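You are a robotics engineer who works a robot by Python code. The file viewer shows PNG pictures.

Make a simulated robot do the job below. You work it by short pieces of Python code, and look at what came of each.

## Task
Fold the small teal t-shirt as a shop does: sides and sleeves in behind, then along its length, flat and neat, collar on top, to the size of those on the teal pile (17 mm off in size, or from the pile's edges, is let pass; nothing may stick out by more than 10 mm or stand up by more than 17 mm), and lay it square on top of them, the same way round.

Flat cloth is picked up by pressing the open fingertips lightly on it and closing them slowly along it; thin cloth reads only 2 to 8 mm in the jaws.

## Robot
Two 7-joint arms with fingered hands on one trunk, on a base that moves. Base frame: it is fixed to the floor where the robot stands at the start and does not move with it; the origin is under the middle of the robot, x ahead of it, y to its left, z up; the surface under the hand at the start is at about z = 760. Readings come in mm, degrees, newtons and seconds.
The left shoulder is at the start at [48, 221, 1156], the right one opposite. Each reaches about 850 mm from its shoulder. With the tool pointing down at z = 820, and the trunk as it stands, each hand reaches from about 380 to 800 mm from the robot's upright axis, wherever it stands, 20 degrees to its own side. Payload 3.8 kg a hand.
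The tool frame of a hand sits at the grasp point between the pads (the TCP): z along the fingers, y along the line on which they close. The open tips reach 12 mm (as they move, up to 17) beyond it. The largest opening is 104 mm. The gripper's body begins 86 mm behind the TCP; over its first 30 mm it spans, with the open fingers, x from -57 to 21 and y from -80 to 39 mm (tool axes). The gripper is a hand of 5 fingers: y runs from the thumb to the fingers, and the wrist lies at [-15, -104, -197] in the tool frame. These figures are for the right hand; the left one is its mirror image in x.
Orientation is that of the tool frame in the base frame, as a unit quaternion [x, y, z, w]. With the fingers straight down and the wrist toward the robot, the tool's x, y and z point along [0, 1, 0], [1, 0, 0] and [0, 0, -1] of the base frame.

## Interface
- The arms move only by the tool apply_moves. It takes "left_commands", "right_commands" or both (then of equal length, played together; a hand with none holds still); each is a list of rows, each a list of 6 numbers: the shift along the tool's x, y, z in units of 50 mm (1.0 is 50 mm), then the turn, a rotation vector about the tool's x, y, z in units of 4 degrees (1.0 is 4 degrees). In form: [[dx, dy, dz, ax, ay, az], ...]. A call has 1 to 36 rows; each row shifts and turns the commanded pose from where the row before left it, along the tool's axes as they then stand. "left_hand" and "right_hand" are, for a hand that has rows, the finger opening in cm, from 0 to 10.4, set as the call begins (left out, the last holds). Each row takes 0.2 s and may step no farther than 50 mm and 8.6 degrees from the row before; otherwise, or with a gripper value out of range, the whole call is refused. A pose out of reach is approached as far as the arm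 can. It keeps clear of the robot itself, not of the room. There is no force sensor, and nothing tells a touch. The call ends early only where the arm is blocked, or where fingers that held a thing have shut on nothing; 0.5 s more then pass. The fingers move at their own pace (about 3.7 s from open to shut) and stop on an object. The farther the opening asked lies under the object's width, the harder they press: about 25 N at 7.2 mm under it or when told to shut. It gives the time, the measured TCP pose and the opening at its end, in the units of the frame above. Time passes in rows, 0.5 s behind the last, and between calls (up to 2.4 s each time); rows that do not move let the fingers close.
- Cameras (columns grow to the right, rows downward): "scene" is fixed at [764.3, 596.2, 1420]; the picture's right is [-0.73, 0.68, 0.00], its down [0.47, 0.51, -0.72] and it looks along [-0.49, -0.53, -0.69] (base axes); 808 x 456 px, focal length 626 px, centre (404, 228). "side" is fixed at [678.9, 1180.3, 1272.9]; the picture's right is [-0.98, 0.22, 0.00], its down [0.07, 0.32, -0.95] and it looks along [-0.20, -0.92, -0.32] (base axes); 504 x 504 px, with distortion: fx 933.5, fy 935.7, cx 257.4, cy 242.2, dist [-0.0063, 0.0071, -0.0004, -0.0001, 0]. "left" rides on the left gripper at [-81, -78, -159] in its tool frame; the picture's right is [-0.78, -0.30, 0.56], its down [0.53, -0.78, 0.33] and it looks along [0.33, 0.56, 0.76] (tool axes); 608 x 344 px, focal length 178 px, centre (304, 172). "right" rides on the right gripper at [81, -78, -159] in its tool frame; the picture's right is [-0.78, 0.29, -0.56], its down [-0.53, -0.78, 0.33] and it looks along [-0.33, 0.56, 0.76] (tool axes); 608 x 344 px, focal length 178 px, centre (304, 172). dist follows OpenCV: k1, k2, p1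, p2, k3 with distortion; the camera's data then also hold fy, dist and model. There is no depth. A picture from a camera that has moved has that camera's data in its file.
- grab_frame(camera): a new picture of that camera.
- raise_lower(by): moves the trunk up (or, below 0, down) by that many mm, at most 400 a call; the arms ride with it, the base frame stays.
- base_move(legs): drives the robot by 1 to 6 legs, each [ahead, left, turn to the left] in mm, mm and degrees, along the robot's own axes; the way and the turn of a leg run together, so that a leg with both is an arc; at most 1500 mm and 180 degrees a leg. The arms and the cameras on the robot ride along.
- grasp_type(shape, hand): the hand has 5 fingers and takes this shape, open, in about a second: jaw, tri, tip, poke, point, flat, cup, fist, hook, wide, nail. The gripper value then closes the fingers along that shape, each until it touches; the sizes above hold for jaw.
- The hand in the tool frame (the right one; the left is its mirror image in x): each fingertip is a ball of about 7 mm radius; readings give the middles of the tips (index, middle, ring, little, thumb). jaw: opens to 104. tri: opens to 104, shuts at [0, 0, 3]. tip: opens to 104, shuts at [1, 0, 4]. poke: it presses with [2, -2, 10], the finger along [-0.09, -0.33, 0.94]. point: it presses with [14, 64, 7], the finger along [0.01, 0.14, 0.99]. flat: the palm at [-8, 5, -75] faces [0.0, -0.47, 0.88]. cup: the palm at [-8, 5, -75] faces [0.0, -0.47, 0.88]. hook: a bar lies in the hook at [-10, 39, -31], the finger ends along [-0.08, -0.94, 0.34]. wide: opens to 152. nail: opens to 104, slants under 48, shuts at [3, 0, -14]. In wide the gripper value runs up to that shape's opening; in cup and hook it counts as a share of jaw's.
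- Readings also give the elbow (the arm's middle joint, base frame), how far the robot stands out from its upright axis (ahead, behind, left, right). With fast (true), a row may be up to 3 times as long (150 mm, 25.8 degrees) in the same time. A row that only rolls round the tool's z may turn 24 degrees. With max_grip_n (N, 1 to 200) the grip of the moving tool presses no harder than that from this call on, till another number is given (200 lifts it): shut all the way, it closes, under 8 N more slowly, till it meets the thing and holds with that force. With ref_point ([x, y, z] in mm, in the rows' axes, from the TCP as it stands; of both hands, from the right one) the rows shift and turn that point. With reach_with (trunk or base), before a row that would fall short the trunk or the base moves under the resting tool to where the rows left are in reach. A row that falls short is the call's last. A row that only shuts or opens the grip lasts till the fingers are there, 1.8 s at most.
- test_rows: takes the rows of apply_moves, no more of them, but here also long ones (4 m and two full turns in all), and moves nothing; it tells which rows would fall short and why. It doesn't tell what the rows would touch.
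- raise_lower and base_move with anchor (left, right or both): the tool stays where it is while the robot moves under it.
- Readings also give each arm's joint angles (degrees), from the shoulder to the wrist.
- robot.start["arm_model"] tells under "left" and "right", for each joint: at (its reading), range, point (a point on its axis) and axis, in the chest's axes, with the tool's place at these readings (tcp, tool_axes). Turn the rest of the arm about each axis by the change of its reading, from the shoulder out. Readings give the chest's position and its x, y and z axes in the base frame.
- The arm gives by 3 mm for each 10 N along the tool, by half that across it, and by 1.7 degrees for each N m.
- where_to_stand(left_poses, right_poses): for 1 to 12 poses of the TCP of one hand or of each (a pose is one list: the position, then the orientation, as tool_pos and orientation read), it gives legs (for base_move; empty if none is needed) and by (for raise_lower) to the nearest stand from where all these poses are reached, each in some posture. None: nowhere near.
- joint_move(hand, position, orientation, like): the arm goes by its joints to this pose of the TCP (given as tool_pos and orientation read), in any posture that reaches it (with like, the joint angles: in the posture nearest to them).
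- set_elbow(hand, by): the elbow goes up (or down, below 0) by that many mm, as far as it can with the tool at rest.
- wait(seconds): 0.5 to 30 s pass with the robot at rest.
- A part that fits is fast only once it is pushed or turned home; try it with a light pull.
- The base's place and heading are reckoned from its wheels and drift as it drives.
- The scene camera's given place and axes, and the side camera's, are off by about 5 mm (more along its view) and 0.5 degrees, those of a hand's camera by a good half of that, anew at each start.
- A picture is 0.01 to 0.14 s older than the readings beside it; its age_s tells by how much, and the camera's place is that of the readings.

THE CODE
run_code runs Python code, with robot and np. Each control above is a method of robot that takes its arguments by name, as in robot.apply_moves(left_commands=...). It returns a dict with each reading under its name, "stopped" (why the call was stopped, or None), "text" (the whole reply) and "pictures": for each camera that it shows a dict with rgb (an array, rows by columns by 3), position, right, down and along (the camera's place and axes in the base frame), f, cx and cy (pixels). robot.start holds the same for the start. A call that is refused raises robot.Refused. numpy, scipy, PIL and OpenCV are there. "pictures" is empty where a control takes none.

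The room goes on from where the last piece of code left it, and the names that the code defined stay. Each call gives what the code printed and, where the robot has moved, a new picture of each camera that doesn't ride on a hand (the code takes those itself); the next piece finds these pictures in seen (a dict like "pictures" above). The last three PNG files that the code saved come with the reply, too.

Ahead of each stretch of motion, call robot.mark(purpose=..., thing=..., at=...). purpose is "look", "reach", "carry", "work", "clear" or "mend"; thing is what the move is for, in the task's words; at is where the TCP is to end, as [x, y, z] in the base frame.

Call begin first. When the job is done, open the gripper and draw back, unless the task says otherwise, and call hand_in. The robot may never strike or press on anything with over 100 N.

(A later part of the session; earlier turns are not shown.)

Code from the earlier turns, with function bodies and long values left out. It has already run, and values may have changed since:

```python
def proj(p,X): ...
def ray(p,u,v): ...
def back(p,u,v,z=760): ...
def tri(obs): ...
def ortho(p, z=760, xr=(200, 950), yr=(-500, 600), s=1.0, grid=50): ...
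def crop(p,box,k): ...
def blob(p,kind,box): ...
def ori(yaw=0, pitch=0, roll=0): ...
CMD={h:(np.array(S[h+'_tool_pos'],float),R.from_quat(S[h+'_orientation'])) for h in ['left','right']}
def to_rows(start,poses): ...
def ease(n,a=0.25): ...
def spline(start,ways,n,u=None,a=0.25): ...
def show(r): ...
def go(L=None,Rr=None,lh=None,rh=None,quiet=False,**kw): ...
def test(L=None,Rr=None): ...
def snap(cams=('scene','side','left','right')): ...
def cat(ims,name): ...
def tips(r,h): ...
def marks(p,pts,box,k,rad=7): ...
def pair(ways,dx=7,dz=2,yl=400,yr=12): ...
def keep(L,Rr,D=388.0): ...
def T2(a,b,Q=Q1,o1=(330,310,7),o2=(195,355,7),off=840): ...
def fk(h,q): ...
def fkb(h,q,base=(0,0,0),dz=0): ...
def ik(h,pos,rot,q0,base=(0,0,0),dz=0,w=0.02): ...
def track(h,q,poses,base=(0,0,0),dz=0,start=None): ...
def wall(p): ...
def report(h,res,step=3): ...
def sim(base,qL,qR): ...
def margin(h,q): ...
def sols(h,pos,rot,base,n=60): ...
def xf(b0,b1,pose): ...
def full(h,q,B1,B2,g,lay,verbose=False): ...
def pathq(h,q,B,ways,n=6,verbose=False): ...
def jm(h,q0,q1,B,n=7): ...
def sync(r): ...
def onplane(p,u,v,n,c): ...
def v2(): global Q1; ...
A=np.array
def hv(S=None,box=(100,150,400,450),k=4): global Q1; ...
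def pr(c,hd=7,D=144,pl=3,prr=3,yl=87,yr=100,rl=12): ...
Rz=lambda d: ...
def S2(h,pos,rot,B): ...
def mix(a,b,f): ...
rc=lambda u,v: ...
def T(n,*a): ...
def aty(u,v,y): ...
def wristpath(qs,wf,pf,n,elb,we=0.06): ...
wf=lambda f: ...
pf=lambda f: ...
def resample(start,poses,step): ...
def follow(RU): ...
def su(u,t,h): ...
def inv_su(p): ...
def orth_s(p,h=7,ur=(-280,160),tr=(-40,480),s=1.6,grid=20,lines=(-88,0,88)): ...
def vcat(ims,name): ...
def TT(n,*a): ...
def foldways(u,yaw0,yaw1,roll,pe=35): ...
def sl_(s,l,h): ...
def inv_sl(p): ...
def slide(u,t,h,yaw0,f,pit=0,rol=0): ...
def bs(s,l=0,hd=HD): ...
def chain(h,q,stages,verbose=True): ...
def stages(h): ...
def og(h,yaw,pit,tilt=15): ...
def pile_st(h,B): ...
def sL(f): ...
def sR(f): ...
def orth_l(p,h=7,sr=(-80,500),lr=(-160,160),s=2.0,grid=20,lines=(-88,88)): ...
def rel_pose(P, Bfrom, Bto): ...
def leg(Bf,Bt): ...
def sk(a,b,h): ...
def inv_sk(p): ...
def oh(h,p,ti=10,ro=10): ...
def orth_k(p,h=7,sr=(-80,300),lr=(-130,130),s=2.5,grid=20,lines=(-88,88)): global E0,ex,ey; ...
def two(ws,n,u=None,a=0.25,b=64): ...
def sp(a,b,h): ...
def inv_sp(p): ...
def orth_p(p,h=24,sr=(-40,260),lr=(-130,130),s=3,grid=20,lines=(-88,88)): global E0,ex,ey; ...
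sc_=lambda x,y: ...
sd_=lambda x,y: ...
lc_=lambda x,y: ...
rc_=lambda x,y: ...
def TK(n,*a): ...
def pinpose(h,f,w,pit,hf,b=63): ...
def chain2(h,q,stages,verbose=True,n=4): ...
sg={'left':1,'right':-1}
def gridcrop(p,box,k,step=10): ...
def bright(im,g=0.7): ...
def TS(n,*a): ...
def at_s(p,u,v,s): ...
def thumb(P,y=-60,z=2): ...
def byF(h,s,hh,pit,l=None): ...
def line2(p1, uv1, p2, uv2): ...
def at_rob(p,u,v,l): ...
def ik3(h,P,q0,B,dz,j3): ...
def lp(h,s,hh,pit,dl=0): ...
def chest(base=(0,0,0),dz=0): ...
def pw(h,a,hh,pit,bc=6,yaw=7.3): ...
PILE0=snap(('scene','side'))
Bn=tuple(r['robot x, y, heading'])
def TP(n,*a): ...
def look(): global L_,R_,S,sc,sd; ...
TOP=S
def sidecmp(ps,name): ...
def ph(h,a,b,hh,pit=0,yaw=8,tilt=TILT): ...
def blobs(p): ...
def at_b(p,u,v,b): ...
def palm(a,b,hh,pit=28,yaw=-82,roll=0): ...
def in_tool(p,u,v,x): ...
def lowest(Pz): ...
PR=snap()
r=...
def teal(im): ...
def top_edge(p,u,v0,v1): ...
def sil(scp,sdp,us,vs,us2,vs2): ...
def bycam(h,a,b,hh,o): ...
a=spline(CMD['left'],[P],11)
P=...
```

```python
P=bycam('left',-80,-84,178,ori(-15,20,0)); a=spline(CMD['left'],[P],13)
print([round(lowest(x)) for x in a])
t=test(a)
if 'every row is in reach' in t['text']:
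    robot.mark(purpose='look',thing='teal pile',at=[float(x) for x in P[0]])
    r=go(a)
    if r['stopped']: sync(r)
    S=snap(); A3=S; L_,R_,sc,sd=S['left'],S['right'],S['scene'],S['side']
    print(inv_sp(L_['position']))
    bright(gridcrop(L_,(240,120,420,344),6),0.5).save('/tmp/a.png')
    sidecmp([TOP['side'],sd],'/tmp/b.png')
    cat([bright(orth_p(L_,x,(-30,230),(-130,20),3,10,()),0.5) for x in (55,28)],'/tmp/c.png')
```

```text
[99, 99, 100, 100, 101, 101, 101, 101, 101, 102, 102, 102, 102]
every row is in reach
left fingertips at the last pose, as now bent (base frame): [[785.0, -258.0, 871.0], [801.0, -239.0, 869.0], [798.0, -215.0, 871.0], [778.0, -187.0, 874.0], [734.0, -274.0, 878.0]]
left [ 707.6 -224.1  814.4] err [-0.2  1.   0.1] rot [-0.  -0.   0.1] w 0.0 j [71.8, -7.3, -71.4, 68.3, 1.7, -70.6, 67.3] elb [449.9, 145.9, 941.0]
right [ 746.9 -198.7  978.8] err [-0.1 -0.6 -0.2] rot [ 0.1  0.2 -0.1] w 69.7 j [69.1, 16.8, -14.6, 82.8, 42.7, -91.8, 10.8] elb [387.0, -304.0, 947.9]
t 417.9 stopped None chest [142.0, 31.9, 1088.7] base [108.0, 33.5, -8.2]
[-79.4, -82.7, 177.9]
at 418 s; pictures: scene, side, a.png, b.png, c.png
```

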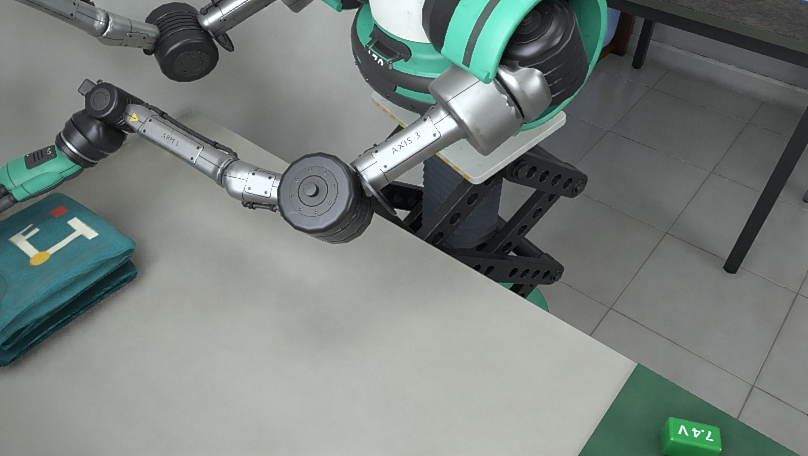

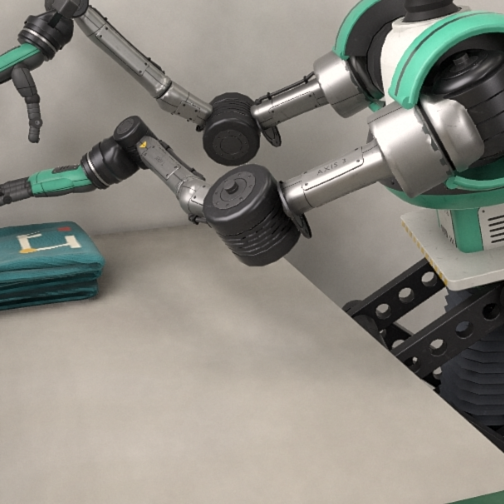

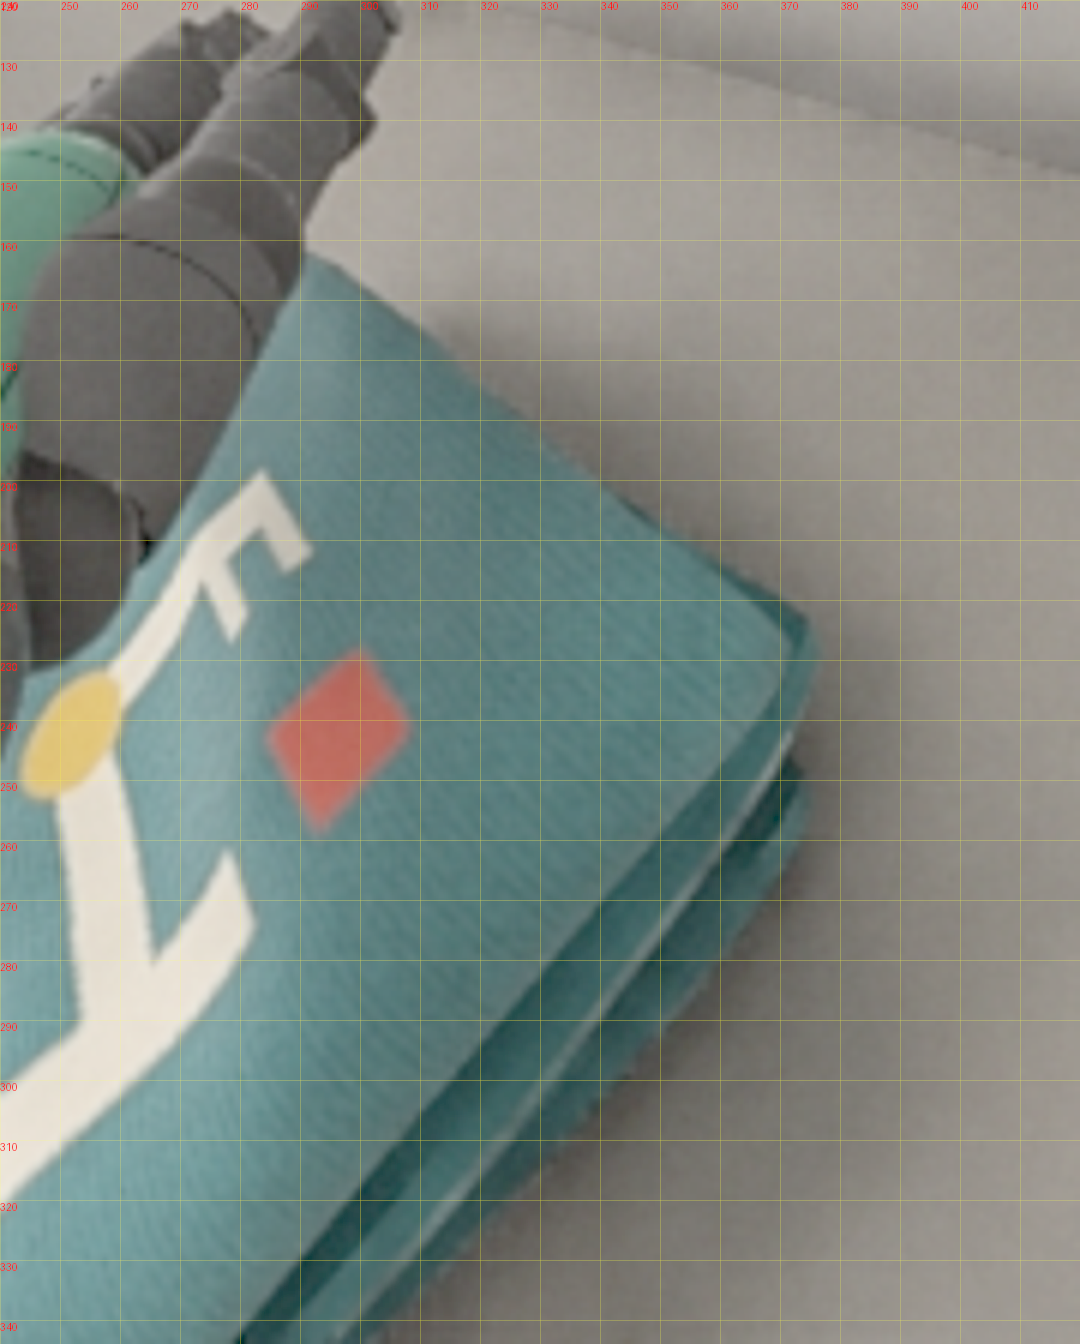

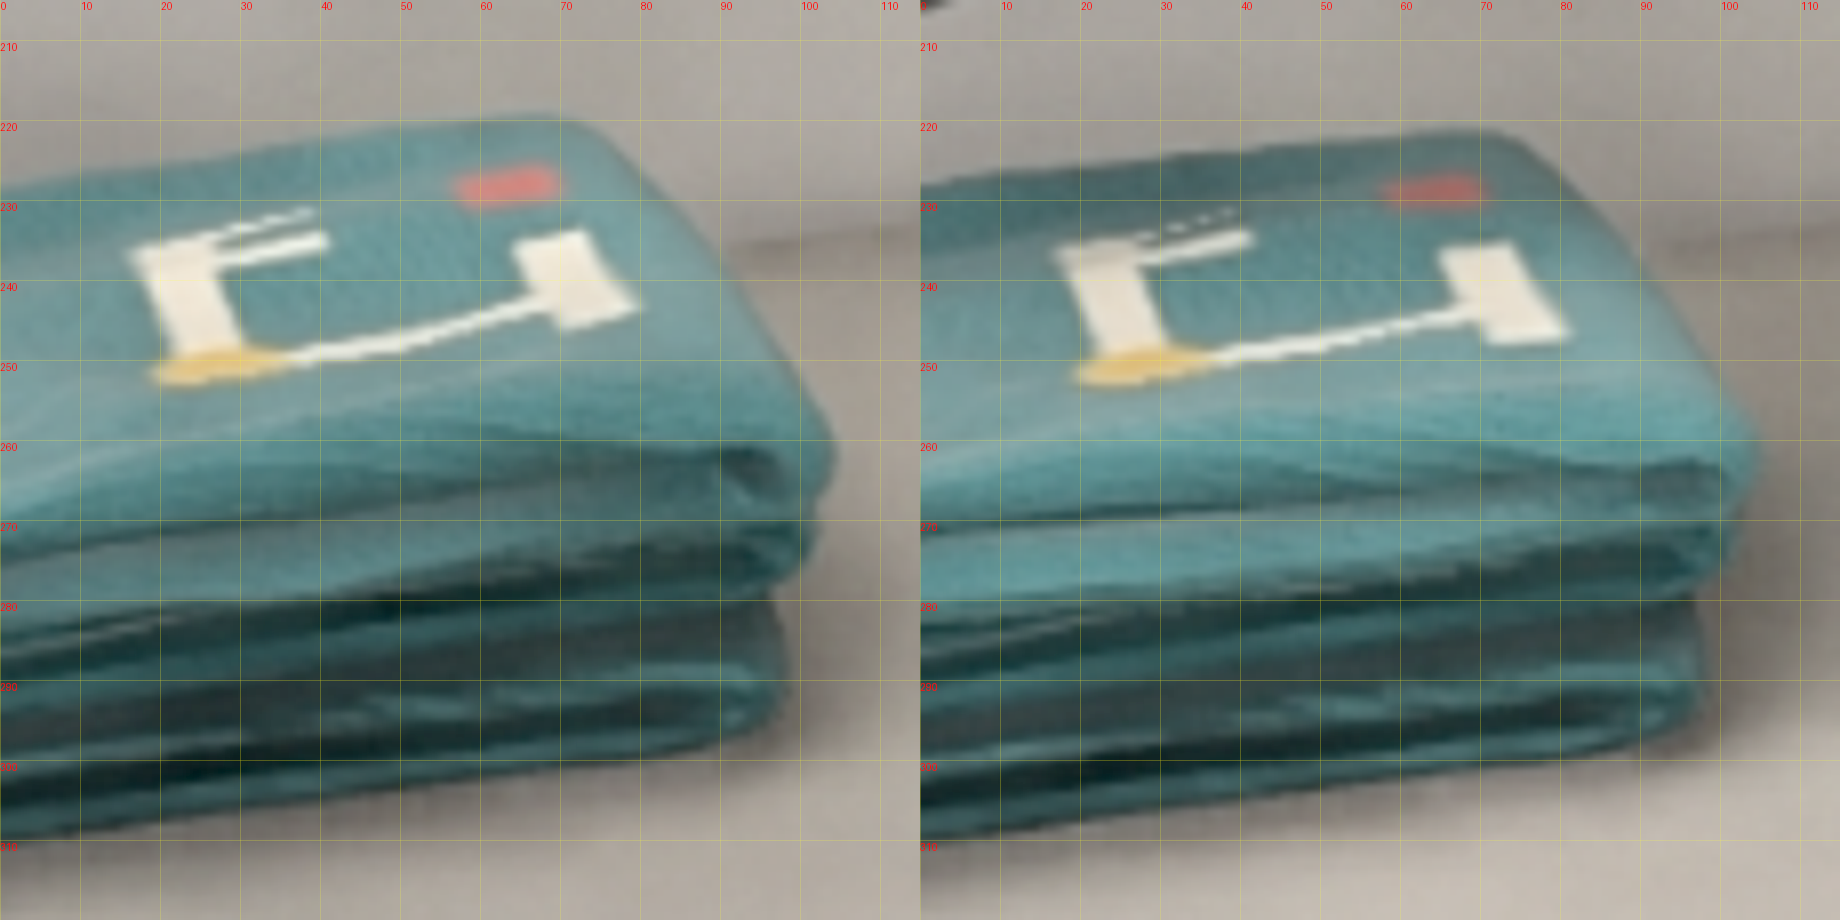

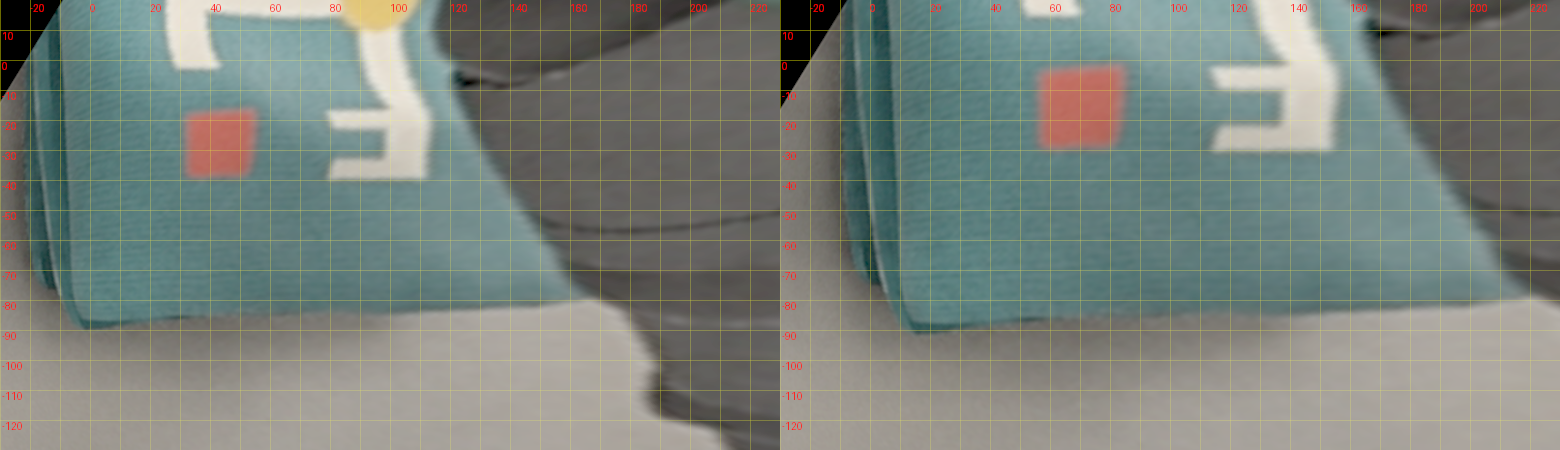

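```python
P=ph('left',70,128,190,6,8); a=spline(CMD['left'],[ph('left',66,30,130,14,0,8),P],12)
chain2('left',A(r['left_joint angles']),[('out',Bn,-70,[a[5],P])])
print([round(lowest(x)) for x in a])
print('gap',min(np.linalg.norm(x[0]+x[1].apply(f)-q) for x in a for f in r['left_fingertips']+[[-81,-78,-159],[-30,0,-100],[0,41,-90],[15,-104,-197]] for q in tips(r,'right')))
t=test(a)
```

```text
out      [  67   16  -45  109   19 -102   71] m 12 e 0.0 wall 553 elb [467 266 931] wr [ 551   11 1122]
[106, 115, 128, 141, 153, 164, 174, 183, 192, 200, 205, 207]
gap 35.10959366021592
every row is in reach
left fingertips at the last pose, as now bent (base frame): [[776.0, -31.0, 986.0], [783.0, -10.0, 976.0], [772.0, 12.0, 973.0], [746.0, 33.0, 976.0], [737.0, -58.0, 1011.0]]
at 418 s; pictures: scene, side
```

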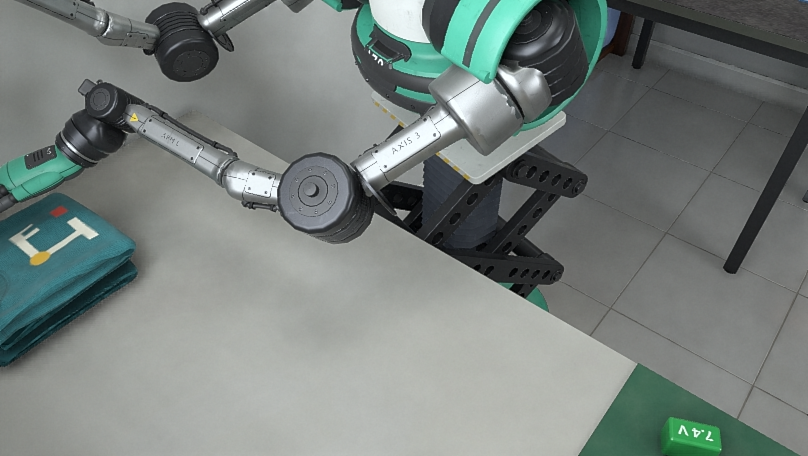

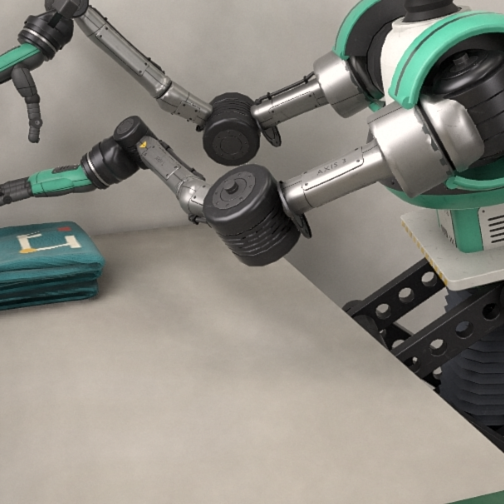

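```python
P=ph('left',75,128,165,6,8); a=spline(CMD['left'],[ph('left',68,25,64,17,-4,4),ph('left',70,100,105,11,4,11),P],13)
print([round(lowest(x)) for x in a])
g=min(np.linalg.norm(x[0]+x[1].apply(f)-q) for x in a for f in r['left_fingertips']+[[-81,-78,-159],[-30,0,-100],[0,41,-90],[15,-104,-197]] for q in tips(r,'right')); print('gap',g)
t=test(a)
if 'every row is in reach' in t['text'] and g>55 and min(lowest(x) for x in a)>88:
    robot.mark(purpose='clear',thing='small teal t-shirt',at=[float(x) for x in P[0]])
    r=go(a)
    if r['stopped']: sync(r)
    r=robot.grasp_type(shape='jaw',hand='left'); show(r)
    look(); A4=S; print(inv_sp(L_['position']))
    bright(orth_p(L_,52,(-20,230),(50,125),6,10,()),0.6).save('/tmp/c.png')
```

```text
[102, 101, 102, 103, 105, 108, 116, 125, 135, 148, 164, 177, 182]
gap 60.355045822738205
every row is in reach
left fingertips at the last pose, as now bent (base frame): [[781.0, -30.0, 962.0], [788.0, -9.0, 951.0], [777.0, 13.0, 949.0], [750.0, 34.0, 952.0], [741.0, -58.0, 986.0]]
left [687.4 -38.4 923.7] err [-0.1  0.4 -0.3] rot [-0.   0.   0.2] w 0.0 j [74.0, 23.0, -56.4, 107.4, 26.6, -95.3, 80.1] elb [474.1, 300.1, 961.0]
right [ 747.  -198.6  978.6] err [ 0.  -0.5 -0.4] rot [ 0.1  0.2 -0.1] w 69.7 j [69.1, 16.8, -14.6, 82.8, 42.7, -91.8, 10.8] elb [387.0, -304.0, 947.9]
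t 421.0 stopped None chest [142.2, 32.0, 1088.6] base [108.0, 33.5, -8.2]
left [687.5 -38.5 923.6] err [ 0.   0.3 -0.4] rot [0.1 0.  0.2] w 97.7 j [74.0, 23.0, -56.4, 107.4, 26.5, -95.3, 80.1] elb [474.1, 300.1, 961.0]
right [ 747.  -198.6  978.6] err [ 0.  -0.5 -0.4] rot [ 0.1  0.2 -0.1] w 69.7 j [69.1, 16.8, -14.6, 82.8, 42.7, -91.8, 10.8] elb [387.0, -304.0, 947.9]
t 421.9 stopped None chest [142.3, 32.0, 1088.6] base [108.0, 33.5, -8.2]
[-20.1, 94.3, 330.4]
at 422 s; pictures: scene, side, a.png, hands2.png, c.png
```

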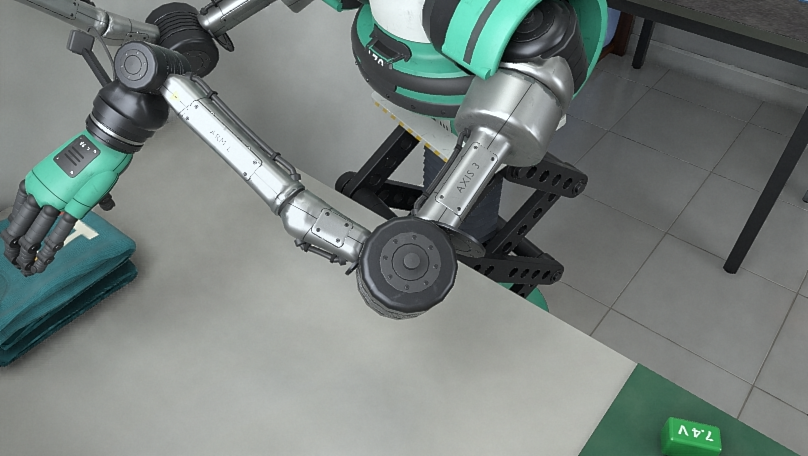

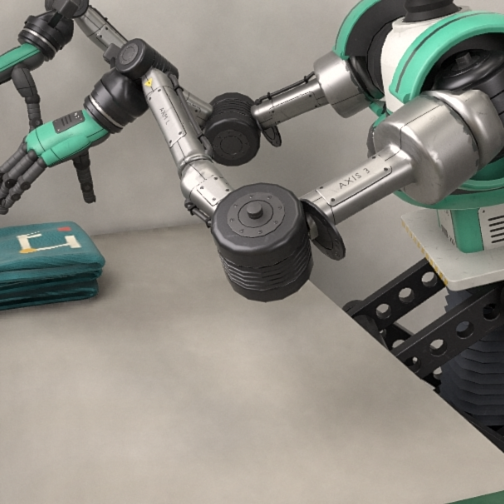

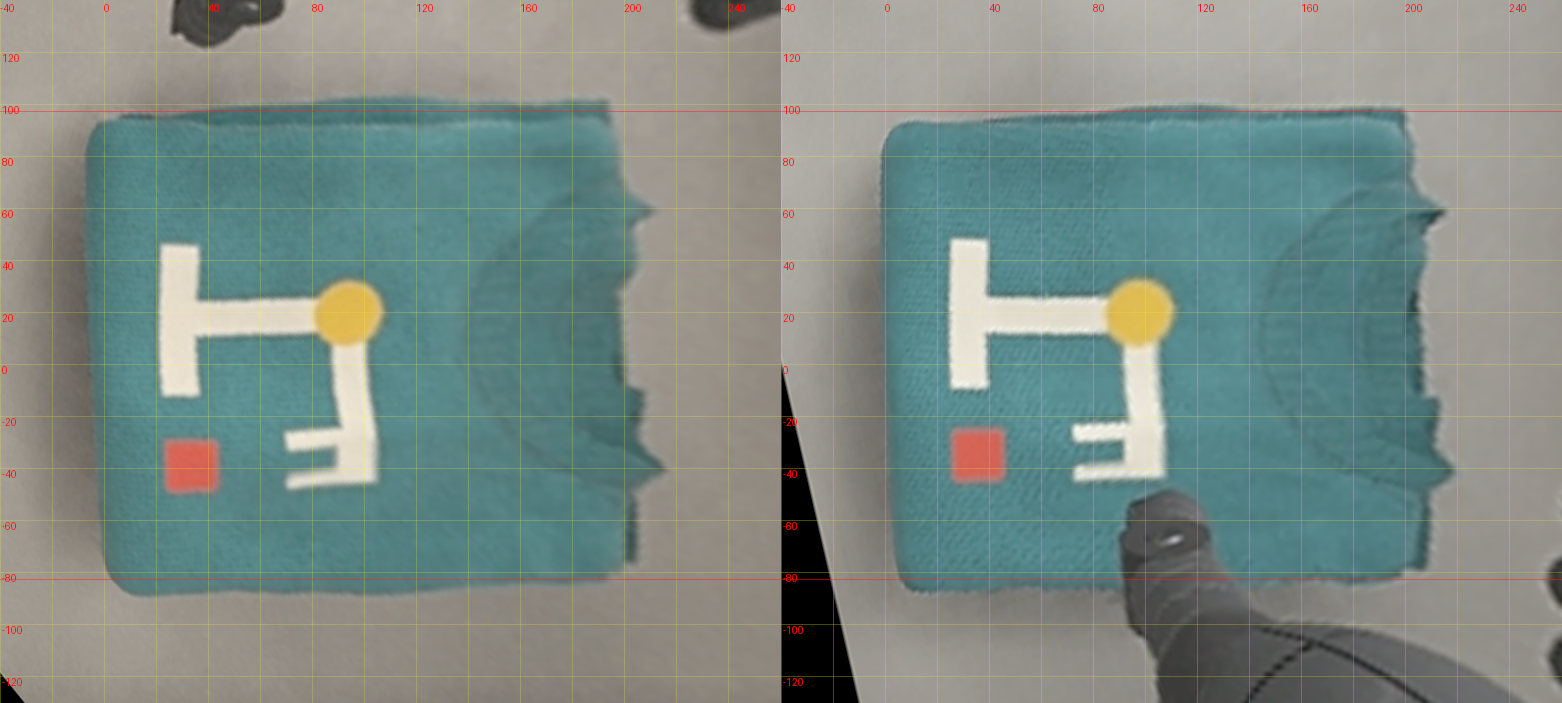

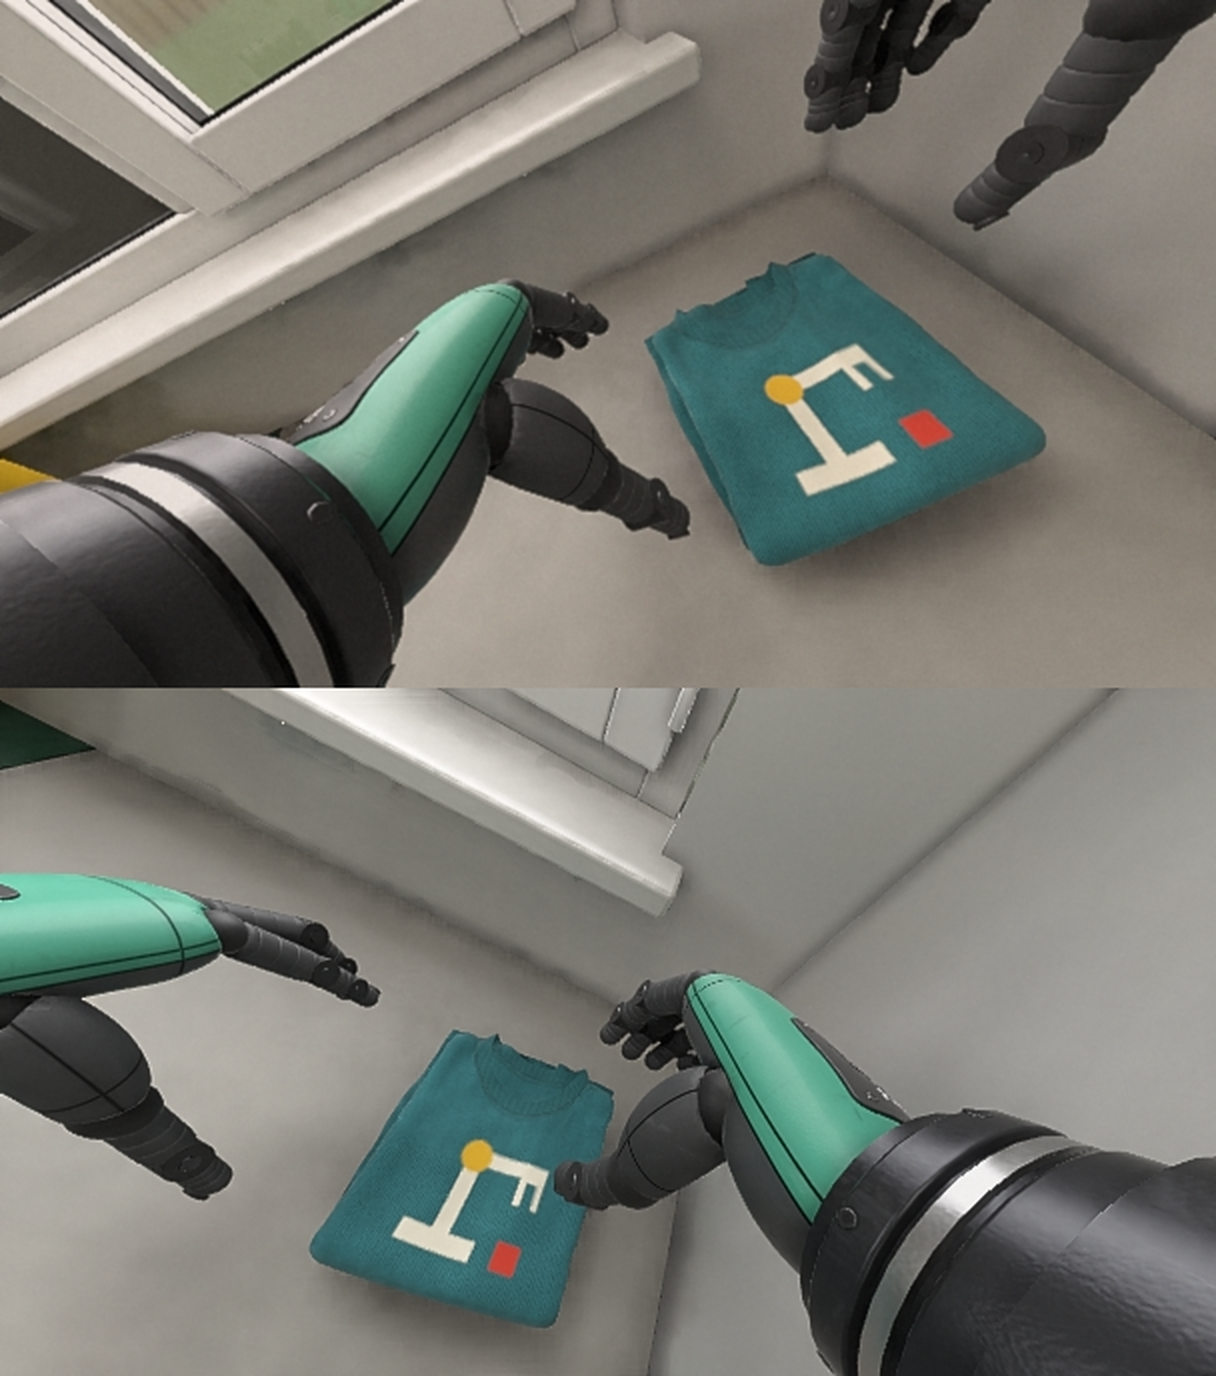

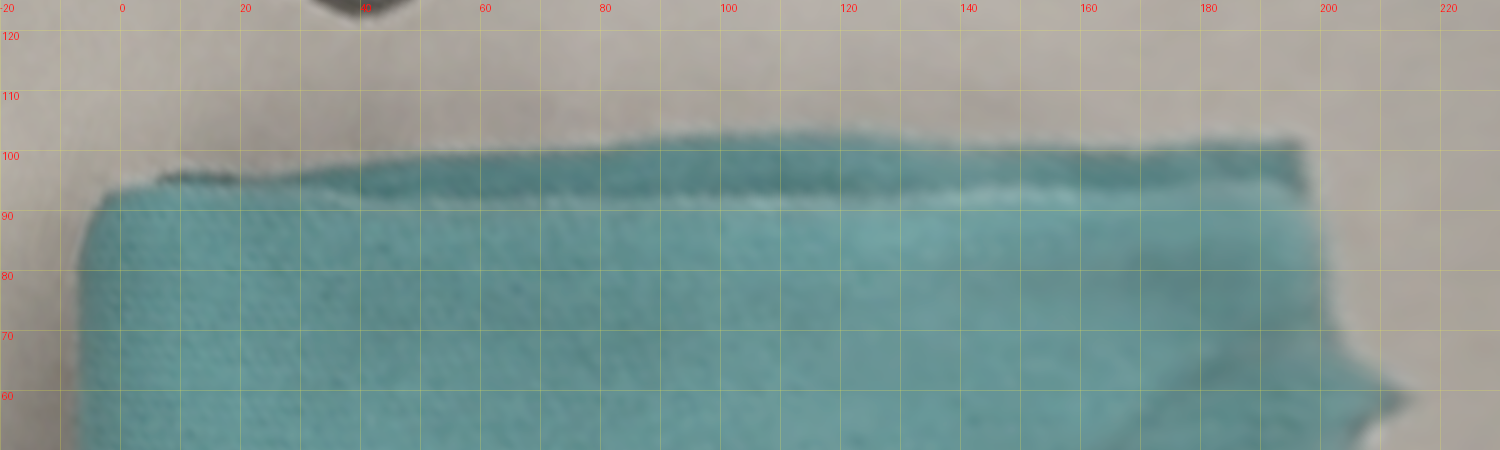

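```python
h='left'; FT=[[-11.3,96.4,-24.1],[9.5,105.4,-18.8],[32.8,97.7,-24.0],[54.9,76.2,-36.1],[-40.8,57.1,-47.1]]
def bytip(a,b,hh,pit=20,yaw=-81):
    o=ori(yaw,pit,0); return (sp(a,b,hh)-o.apply(FT[1]),o)
def low2(Pz): return min(inv_sp(Pz[0]+Pz[1].apply(x))[2] for x in FT)-7
print(inv_sp(CMD[h][0]+CMD[h][1].apply(FT[1])))
ways=[bytip(165,130,135,14,-40),bytip(142,124,80,20,-78),bytip(140,115,61)]
a=spline(CMD[h],ways,18)
chain2(h,A(r[h+'_joint angles']),[('pre',Bn,-70,ways),('in',Bn,-70,[bytip(140,72,51)])])
print([(round(low2(x)),round(min(inv_sp(x[0]+x[1].apply(f))[1] for f in FT))) for x in a])
print([inv_sp(ways[-1][0]+ways[-1][1].apply(f)) for f in FT])
t=test(a)
if 'every row is in reach' in t['text']:
    robot.mark(purpose='reach',thing='small teal t-shirt',at=[float(x) for x in ways[-1][0]])
    r=robot.grasp_type(shape='flat',hand='left')
    r=go(a)
    if r['stopped']: sync(r)
    print([inv_sp(x) for x in tips(r,'left')])
    S=snap(); L_,R_,sc,sd=S['left'],S['right'],S['scene'],S['side']; print(inv_sp(L_['position']))
    bright(gridcrop(L_,(230,80,450,230),6),0.5).save('/tmp/a.png')
    cat([bright(crop(sc,(0,220,160,400),5),0.6),bright(crop(sd,(0,200,130,340),6),0.6)],'/tmp/b.png')
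```

```text
[178.2, 142.3, 191.4]
  pre      [ 60  37 -49  74 104 -57 -63] m 27 e 0.0 wall 721 elb [429 370 927] wr [719 213 916]
  in       [ 62  31 -51  70 101 -54 -62] m 54 e 0.0 wall 739 elb [442 339 923] wr [725 171 906]
[(181, 103), (179, 105), (175, 109), (170, 113), (164, 118), (157, 122), (149, 126), (141, 125), (132, 124), (123, 124), (115, 125), (106, 127), (98, 126), (88, 125), (78, 124), (67, 122), (57, 117), (54, 115)]
[[119.0, 124.9, 62.9], [140.0, 115.0, 61.0], [163.1, 124.4, 63.3], [184.8, 149.1, 67.3], [88.7, 169.2, 71.1]]
every row is in reach
left fingertips at the last pose, as now bent (base frame): [[733.0, -9.0, 784.0], [750.0, -7.0, 783.0], [766.0, -3.0, 787.0], [781.0, 8.0, 805.0], [715.0, 99.0, 744.0]]
left [729.9  48.4 766.6] err [0.1 1.  0.3] rot [-0.2 -0.   0.2] w 0.0 j [63.7, 38.4, -55.7, 73.2, 109.0, -53.5, -64.5] elb [432.9, 378.0, 941.0]
right [ 747.  -198.5  978.6] err [ 0.  -0.4 -0.4] rot [ 0.1  0.2 -0.1] w 69.7 j [68.9, 16.8, -14.6, 82.7, 42.7, -91.6, 10.7] elb [386.0, -303.9, 949.0]
t 426.9 stopped None chest [142.1, 32.2, 1089.5] base [108.0, 33.5, -8.2]
[[118.9, 126.6, 63.4], [142.4, 115.7, 61.7], [162.8, 126.3, 63.3], [184.8, 153.4, 62.3], [88.9, 170.7, 71.8]]
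[46.4, 335.7, 129.7]
at 427 s; pictures: scene, side, a.png, b.png
```

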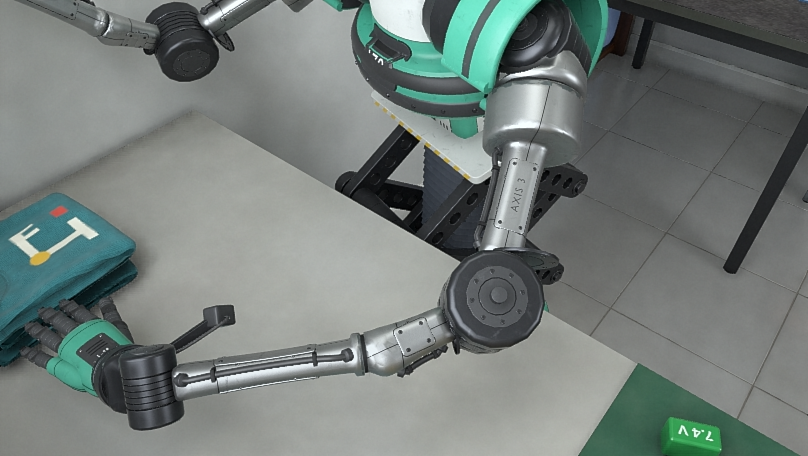

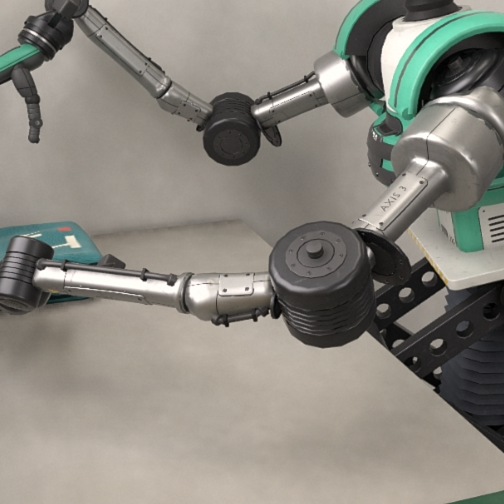

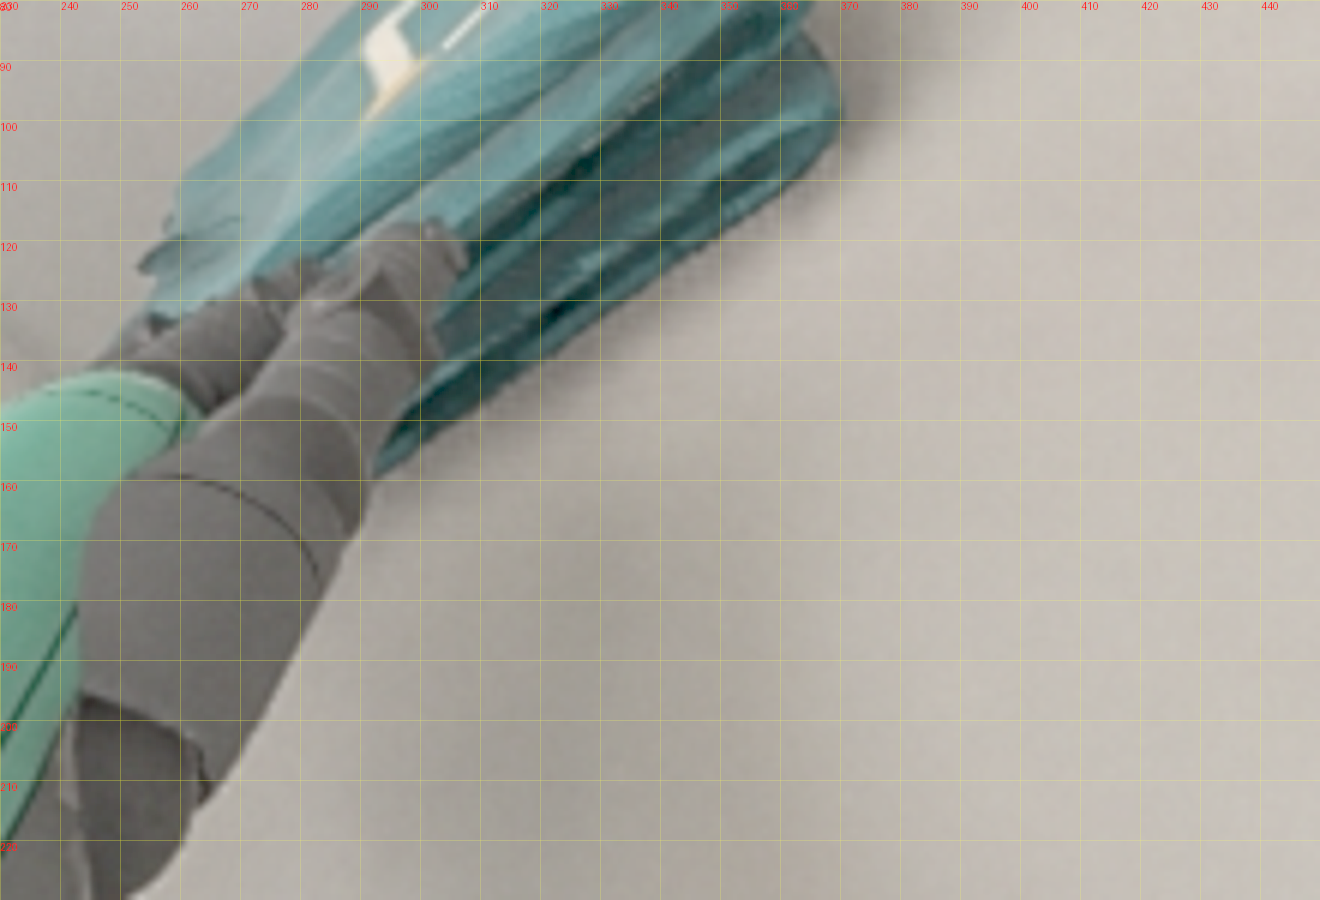

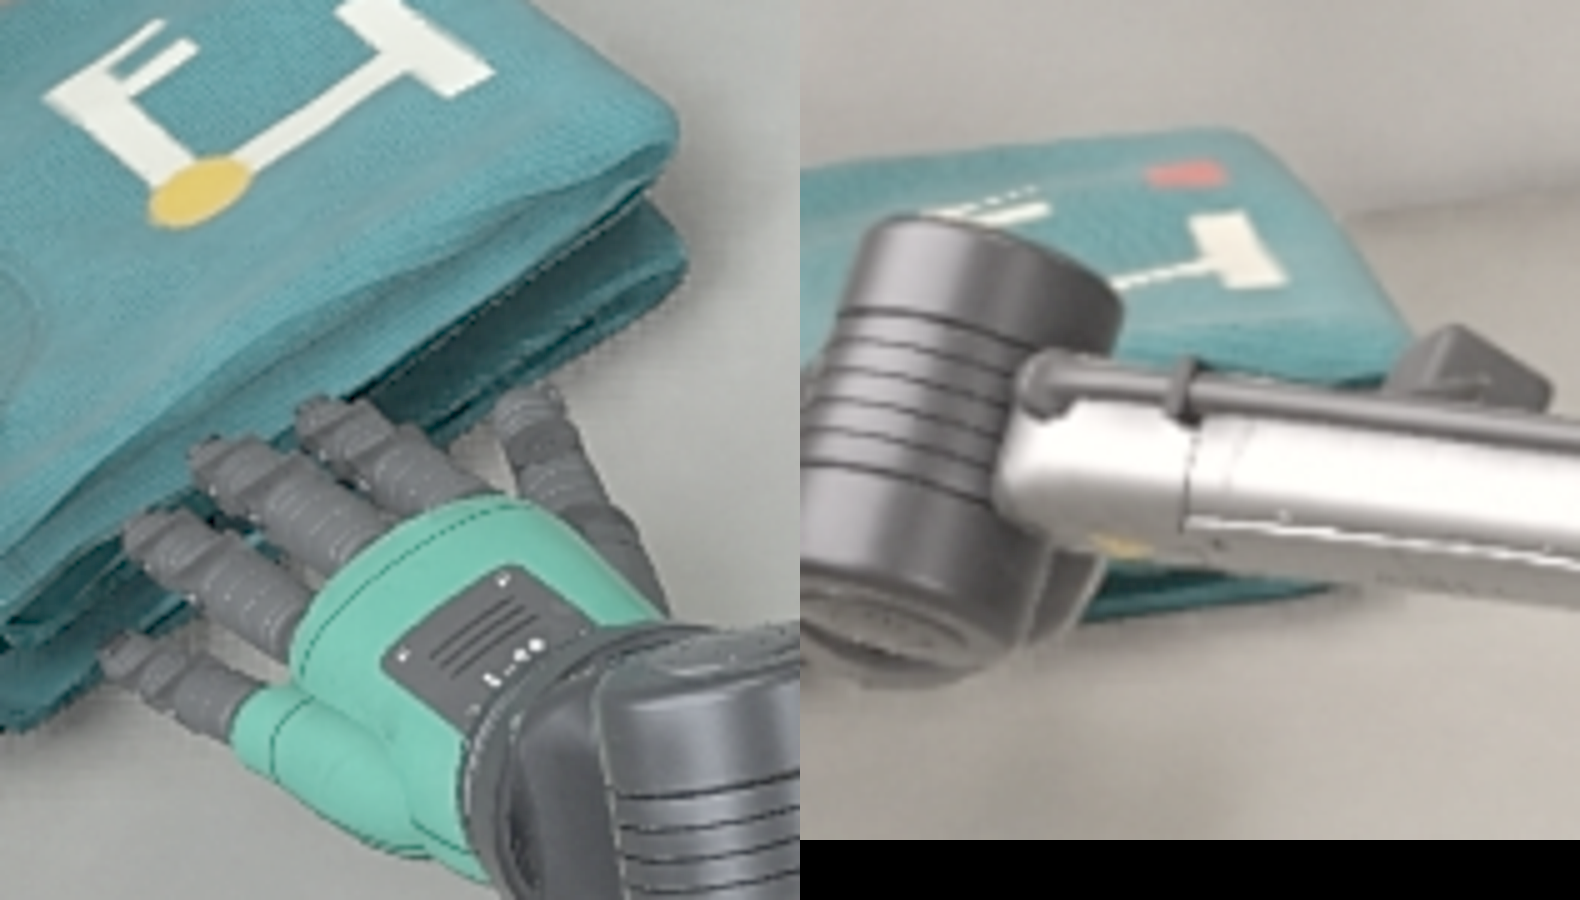

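```python
import inspect
print(CMD)
look()
```

```text
{'left': (array([729.76162112,  47.35233077, 766.28485562]), Rotation.from_matrix(array([[ 9.87688341e-01,  1.47000312e-01,  5.35037382e-02],
                            [ 1.56434465e-01, -9.28123445e-01, -3.37809308e-01],
                            [ 7.28583860e-17,  3.42020143e-01, -9.39692621e-01]]))), 'right': (array([ 746.97040465, -198.07446424,  979.        ]), Rotation.from_matrix(array([[-0.14950778,  0.98833443,  0.02902555],
                            [ 0.94975848,  0.13538498,  0.28218742],
                            [ 0.27496592,  0.06975647, -0.95892011]])))}
at 427 s; pictures: b.png, a.png, hands2.png
```

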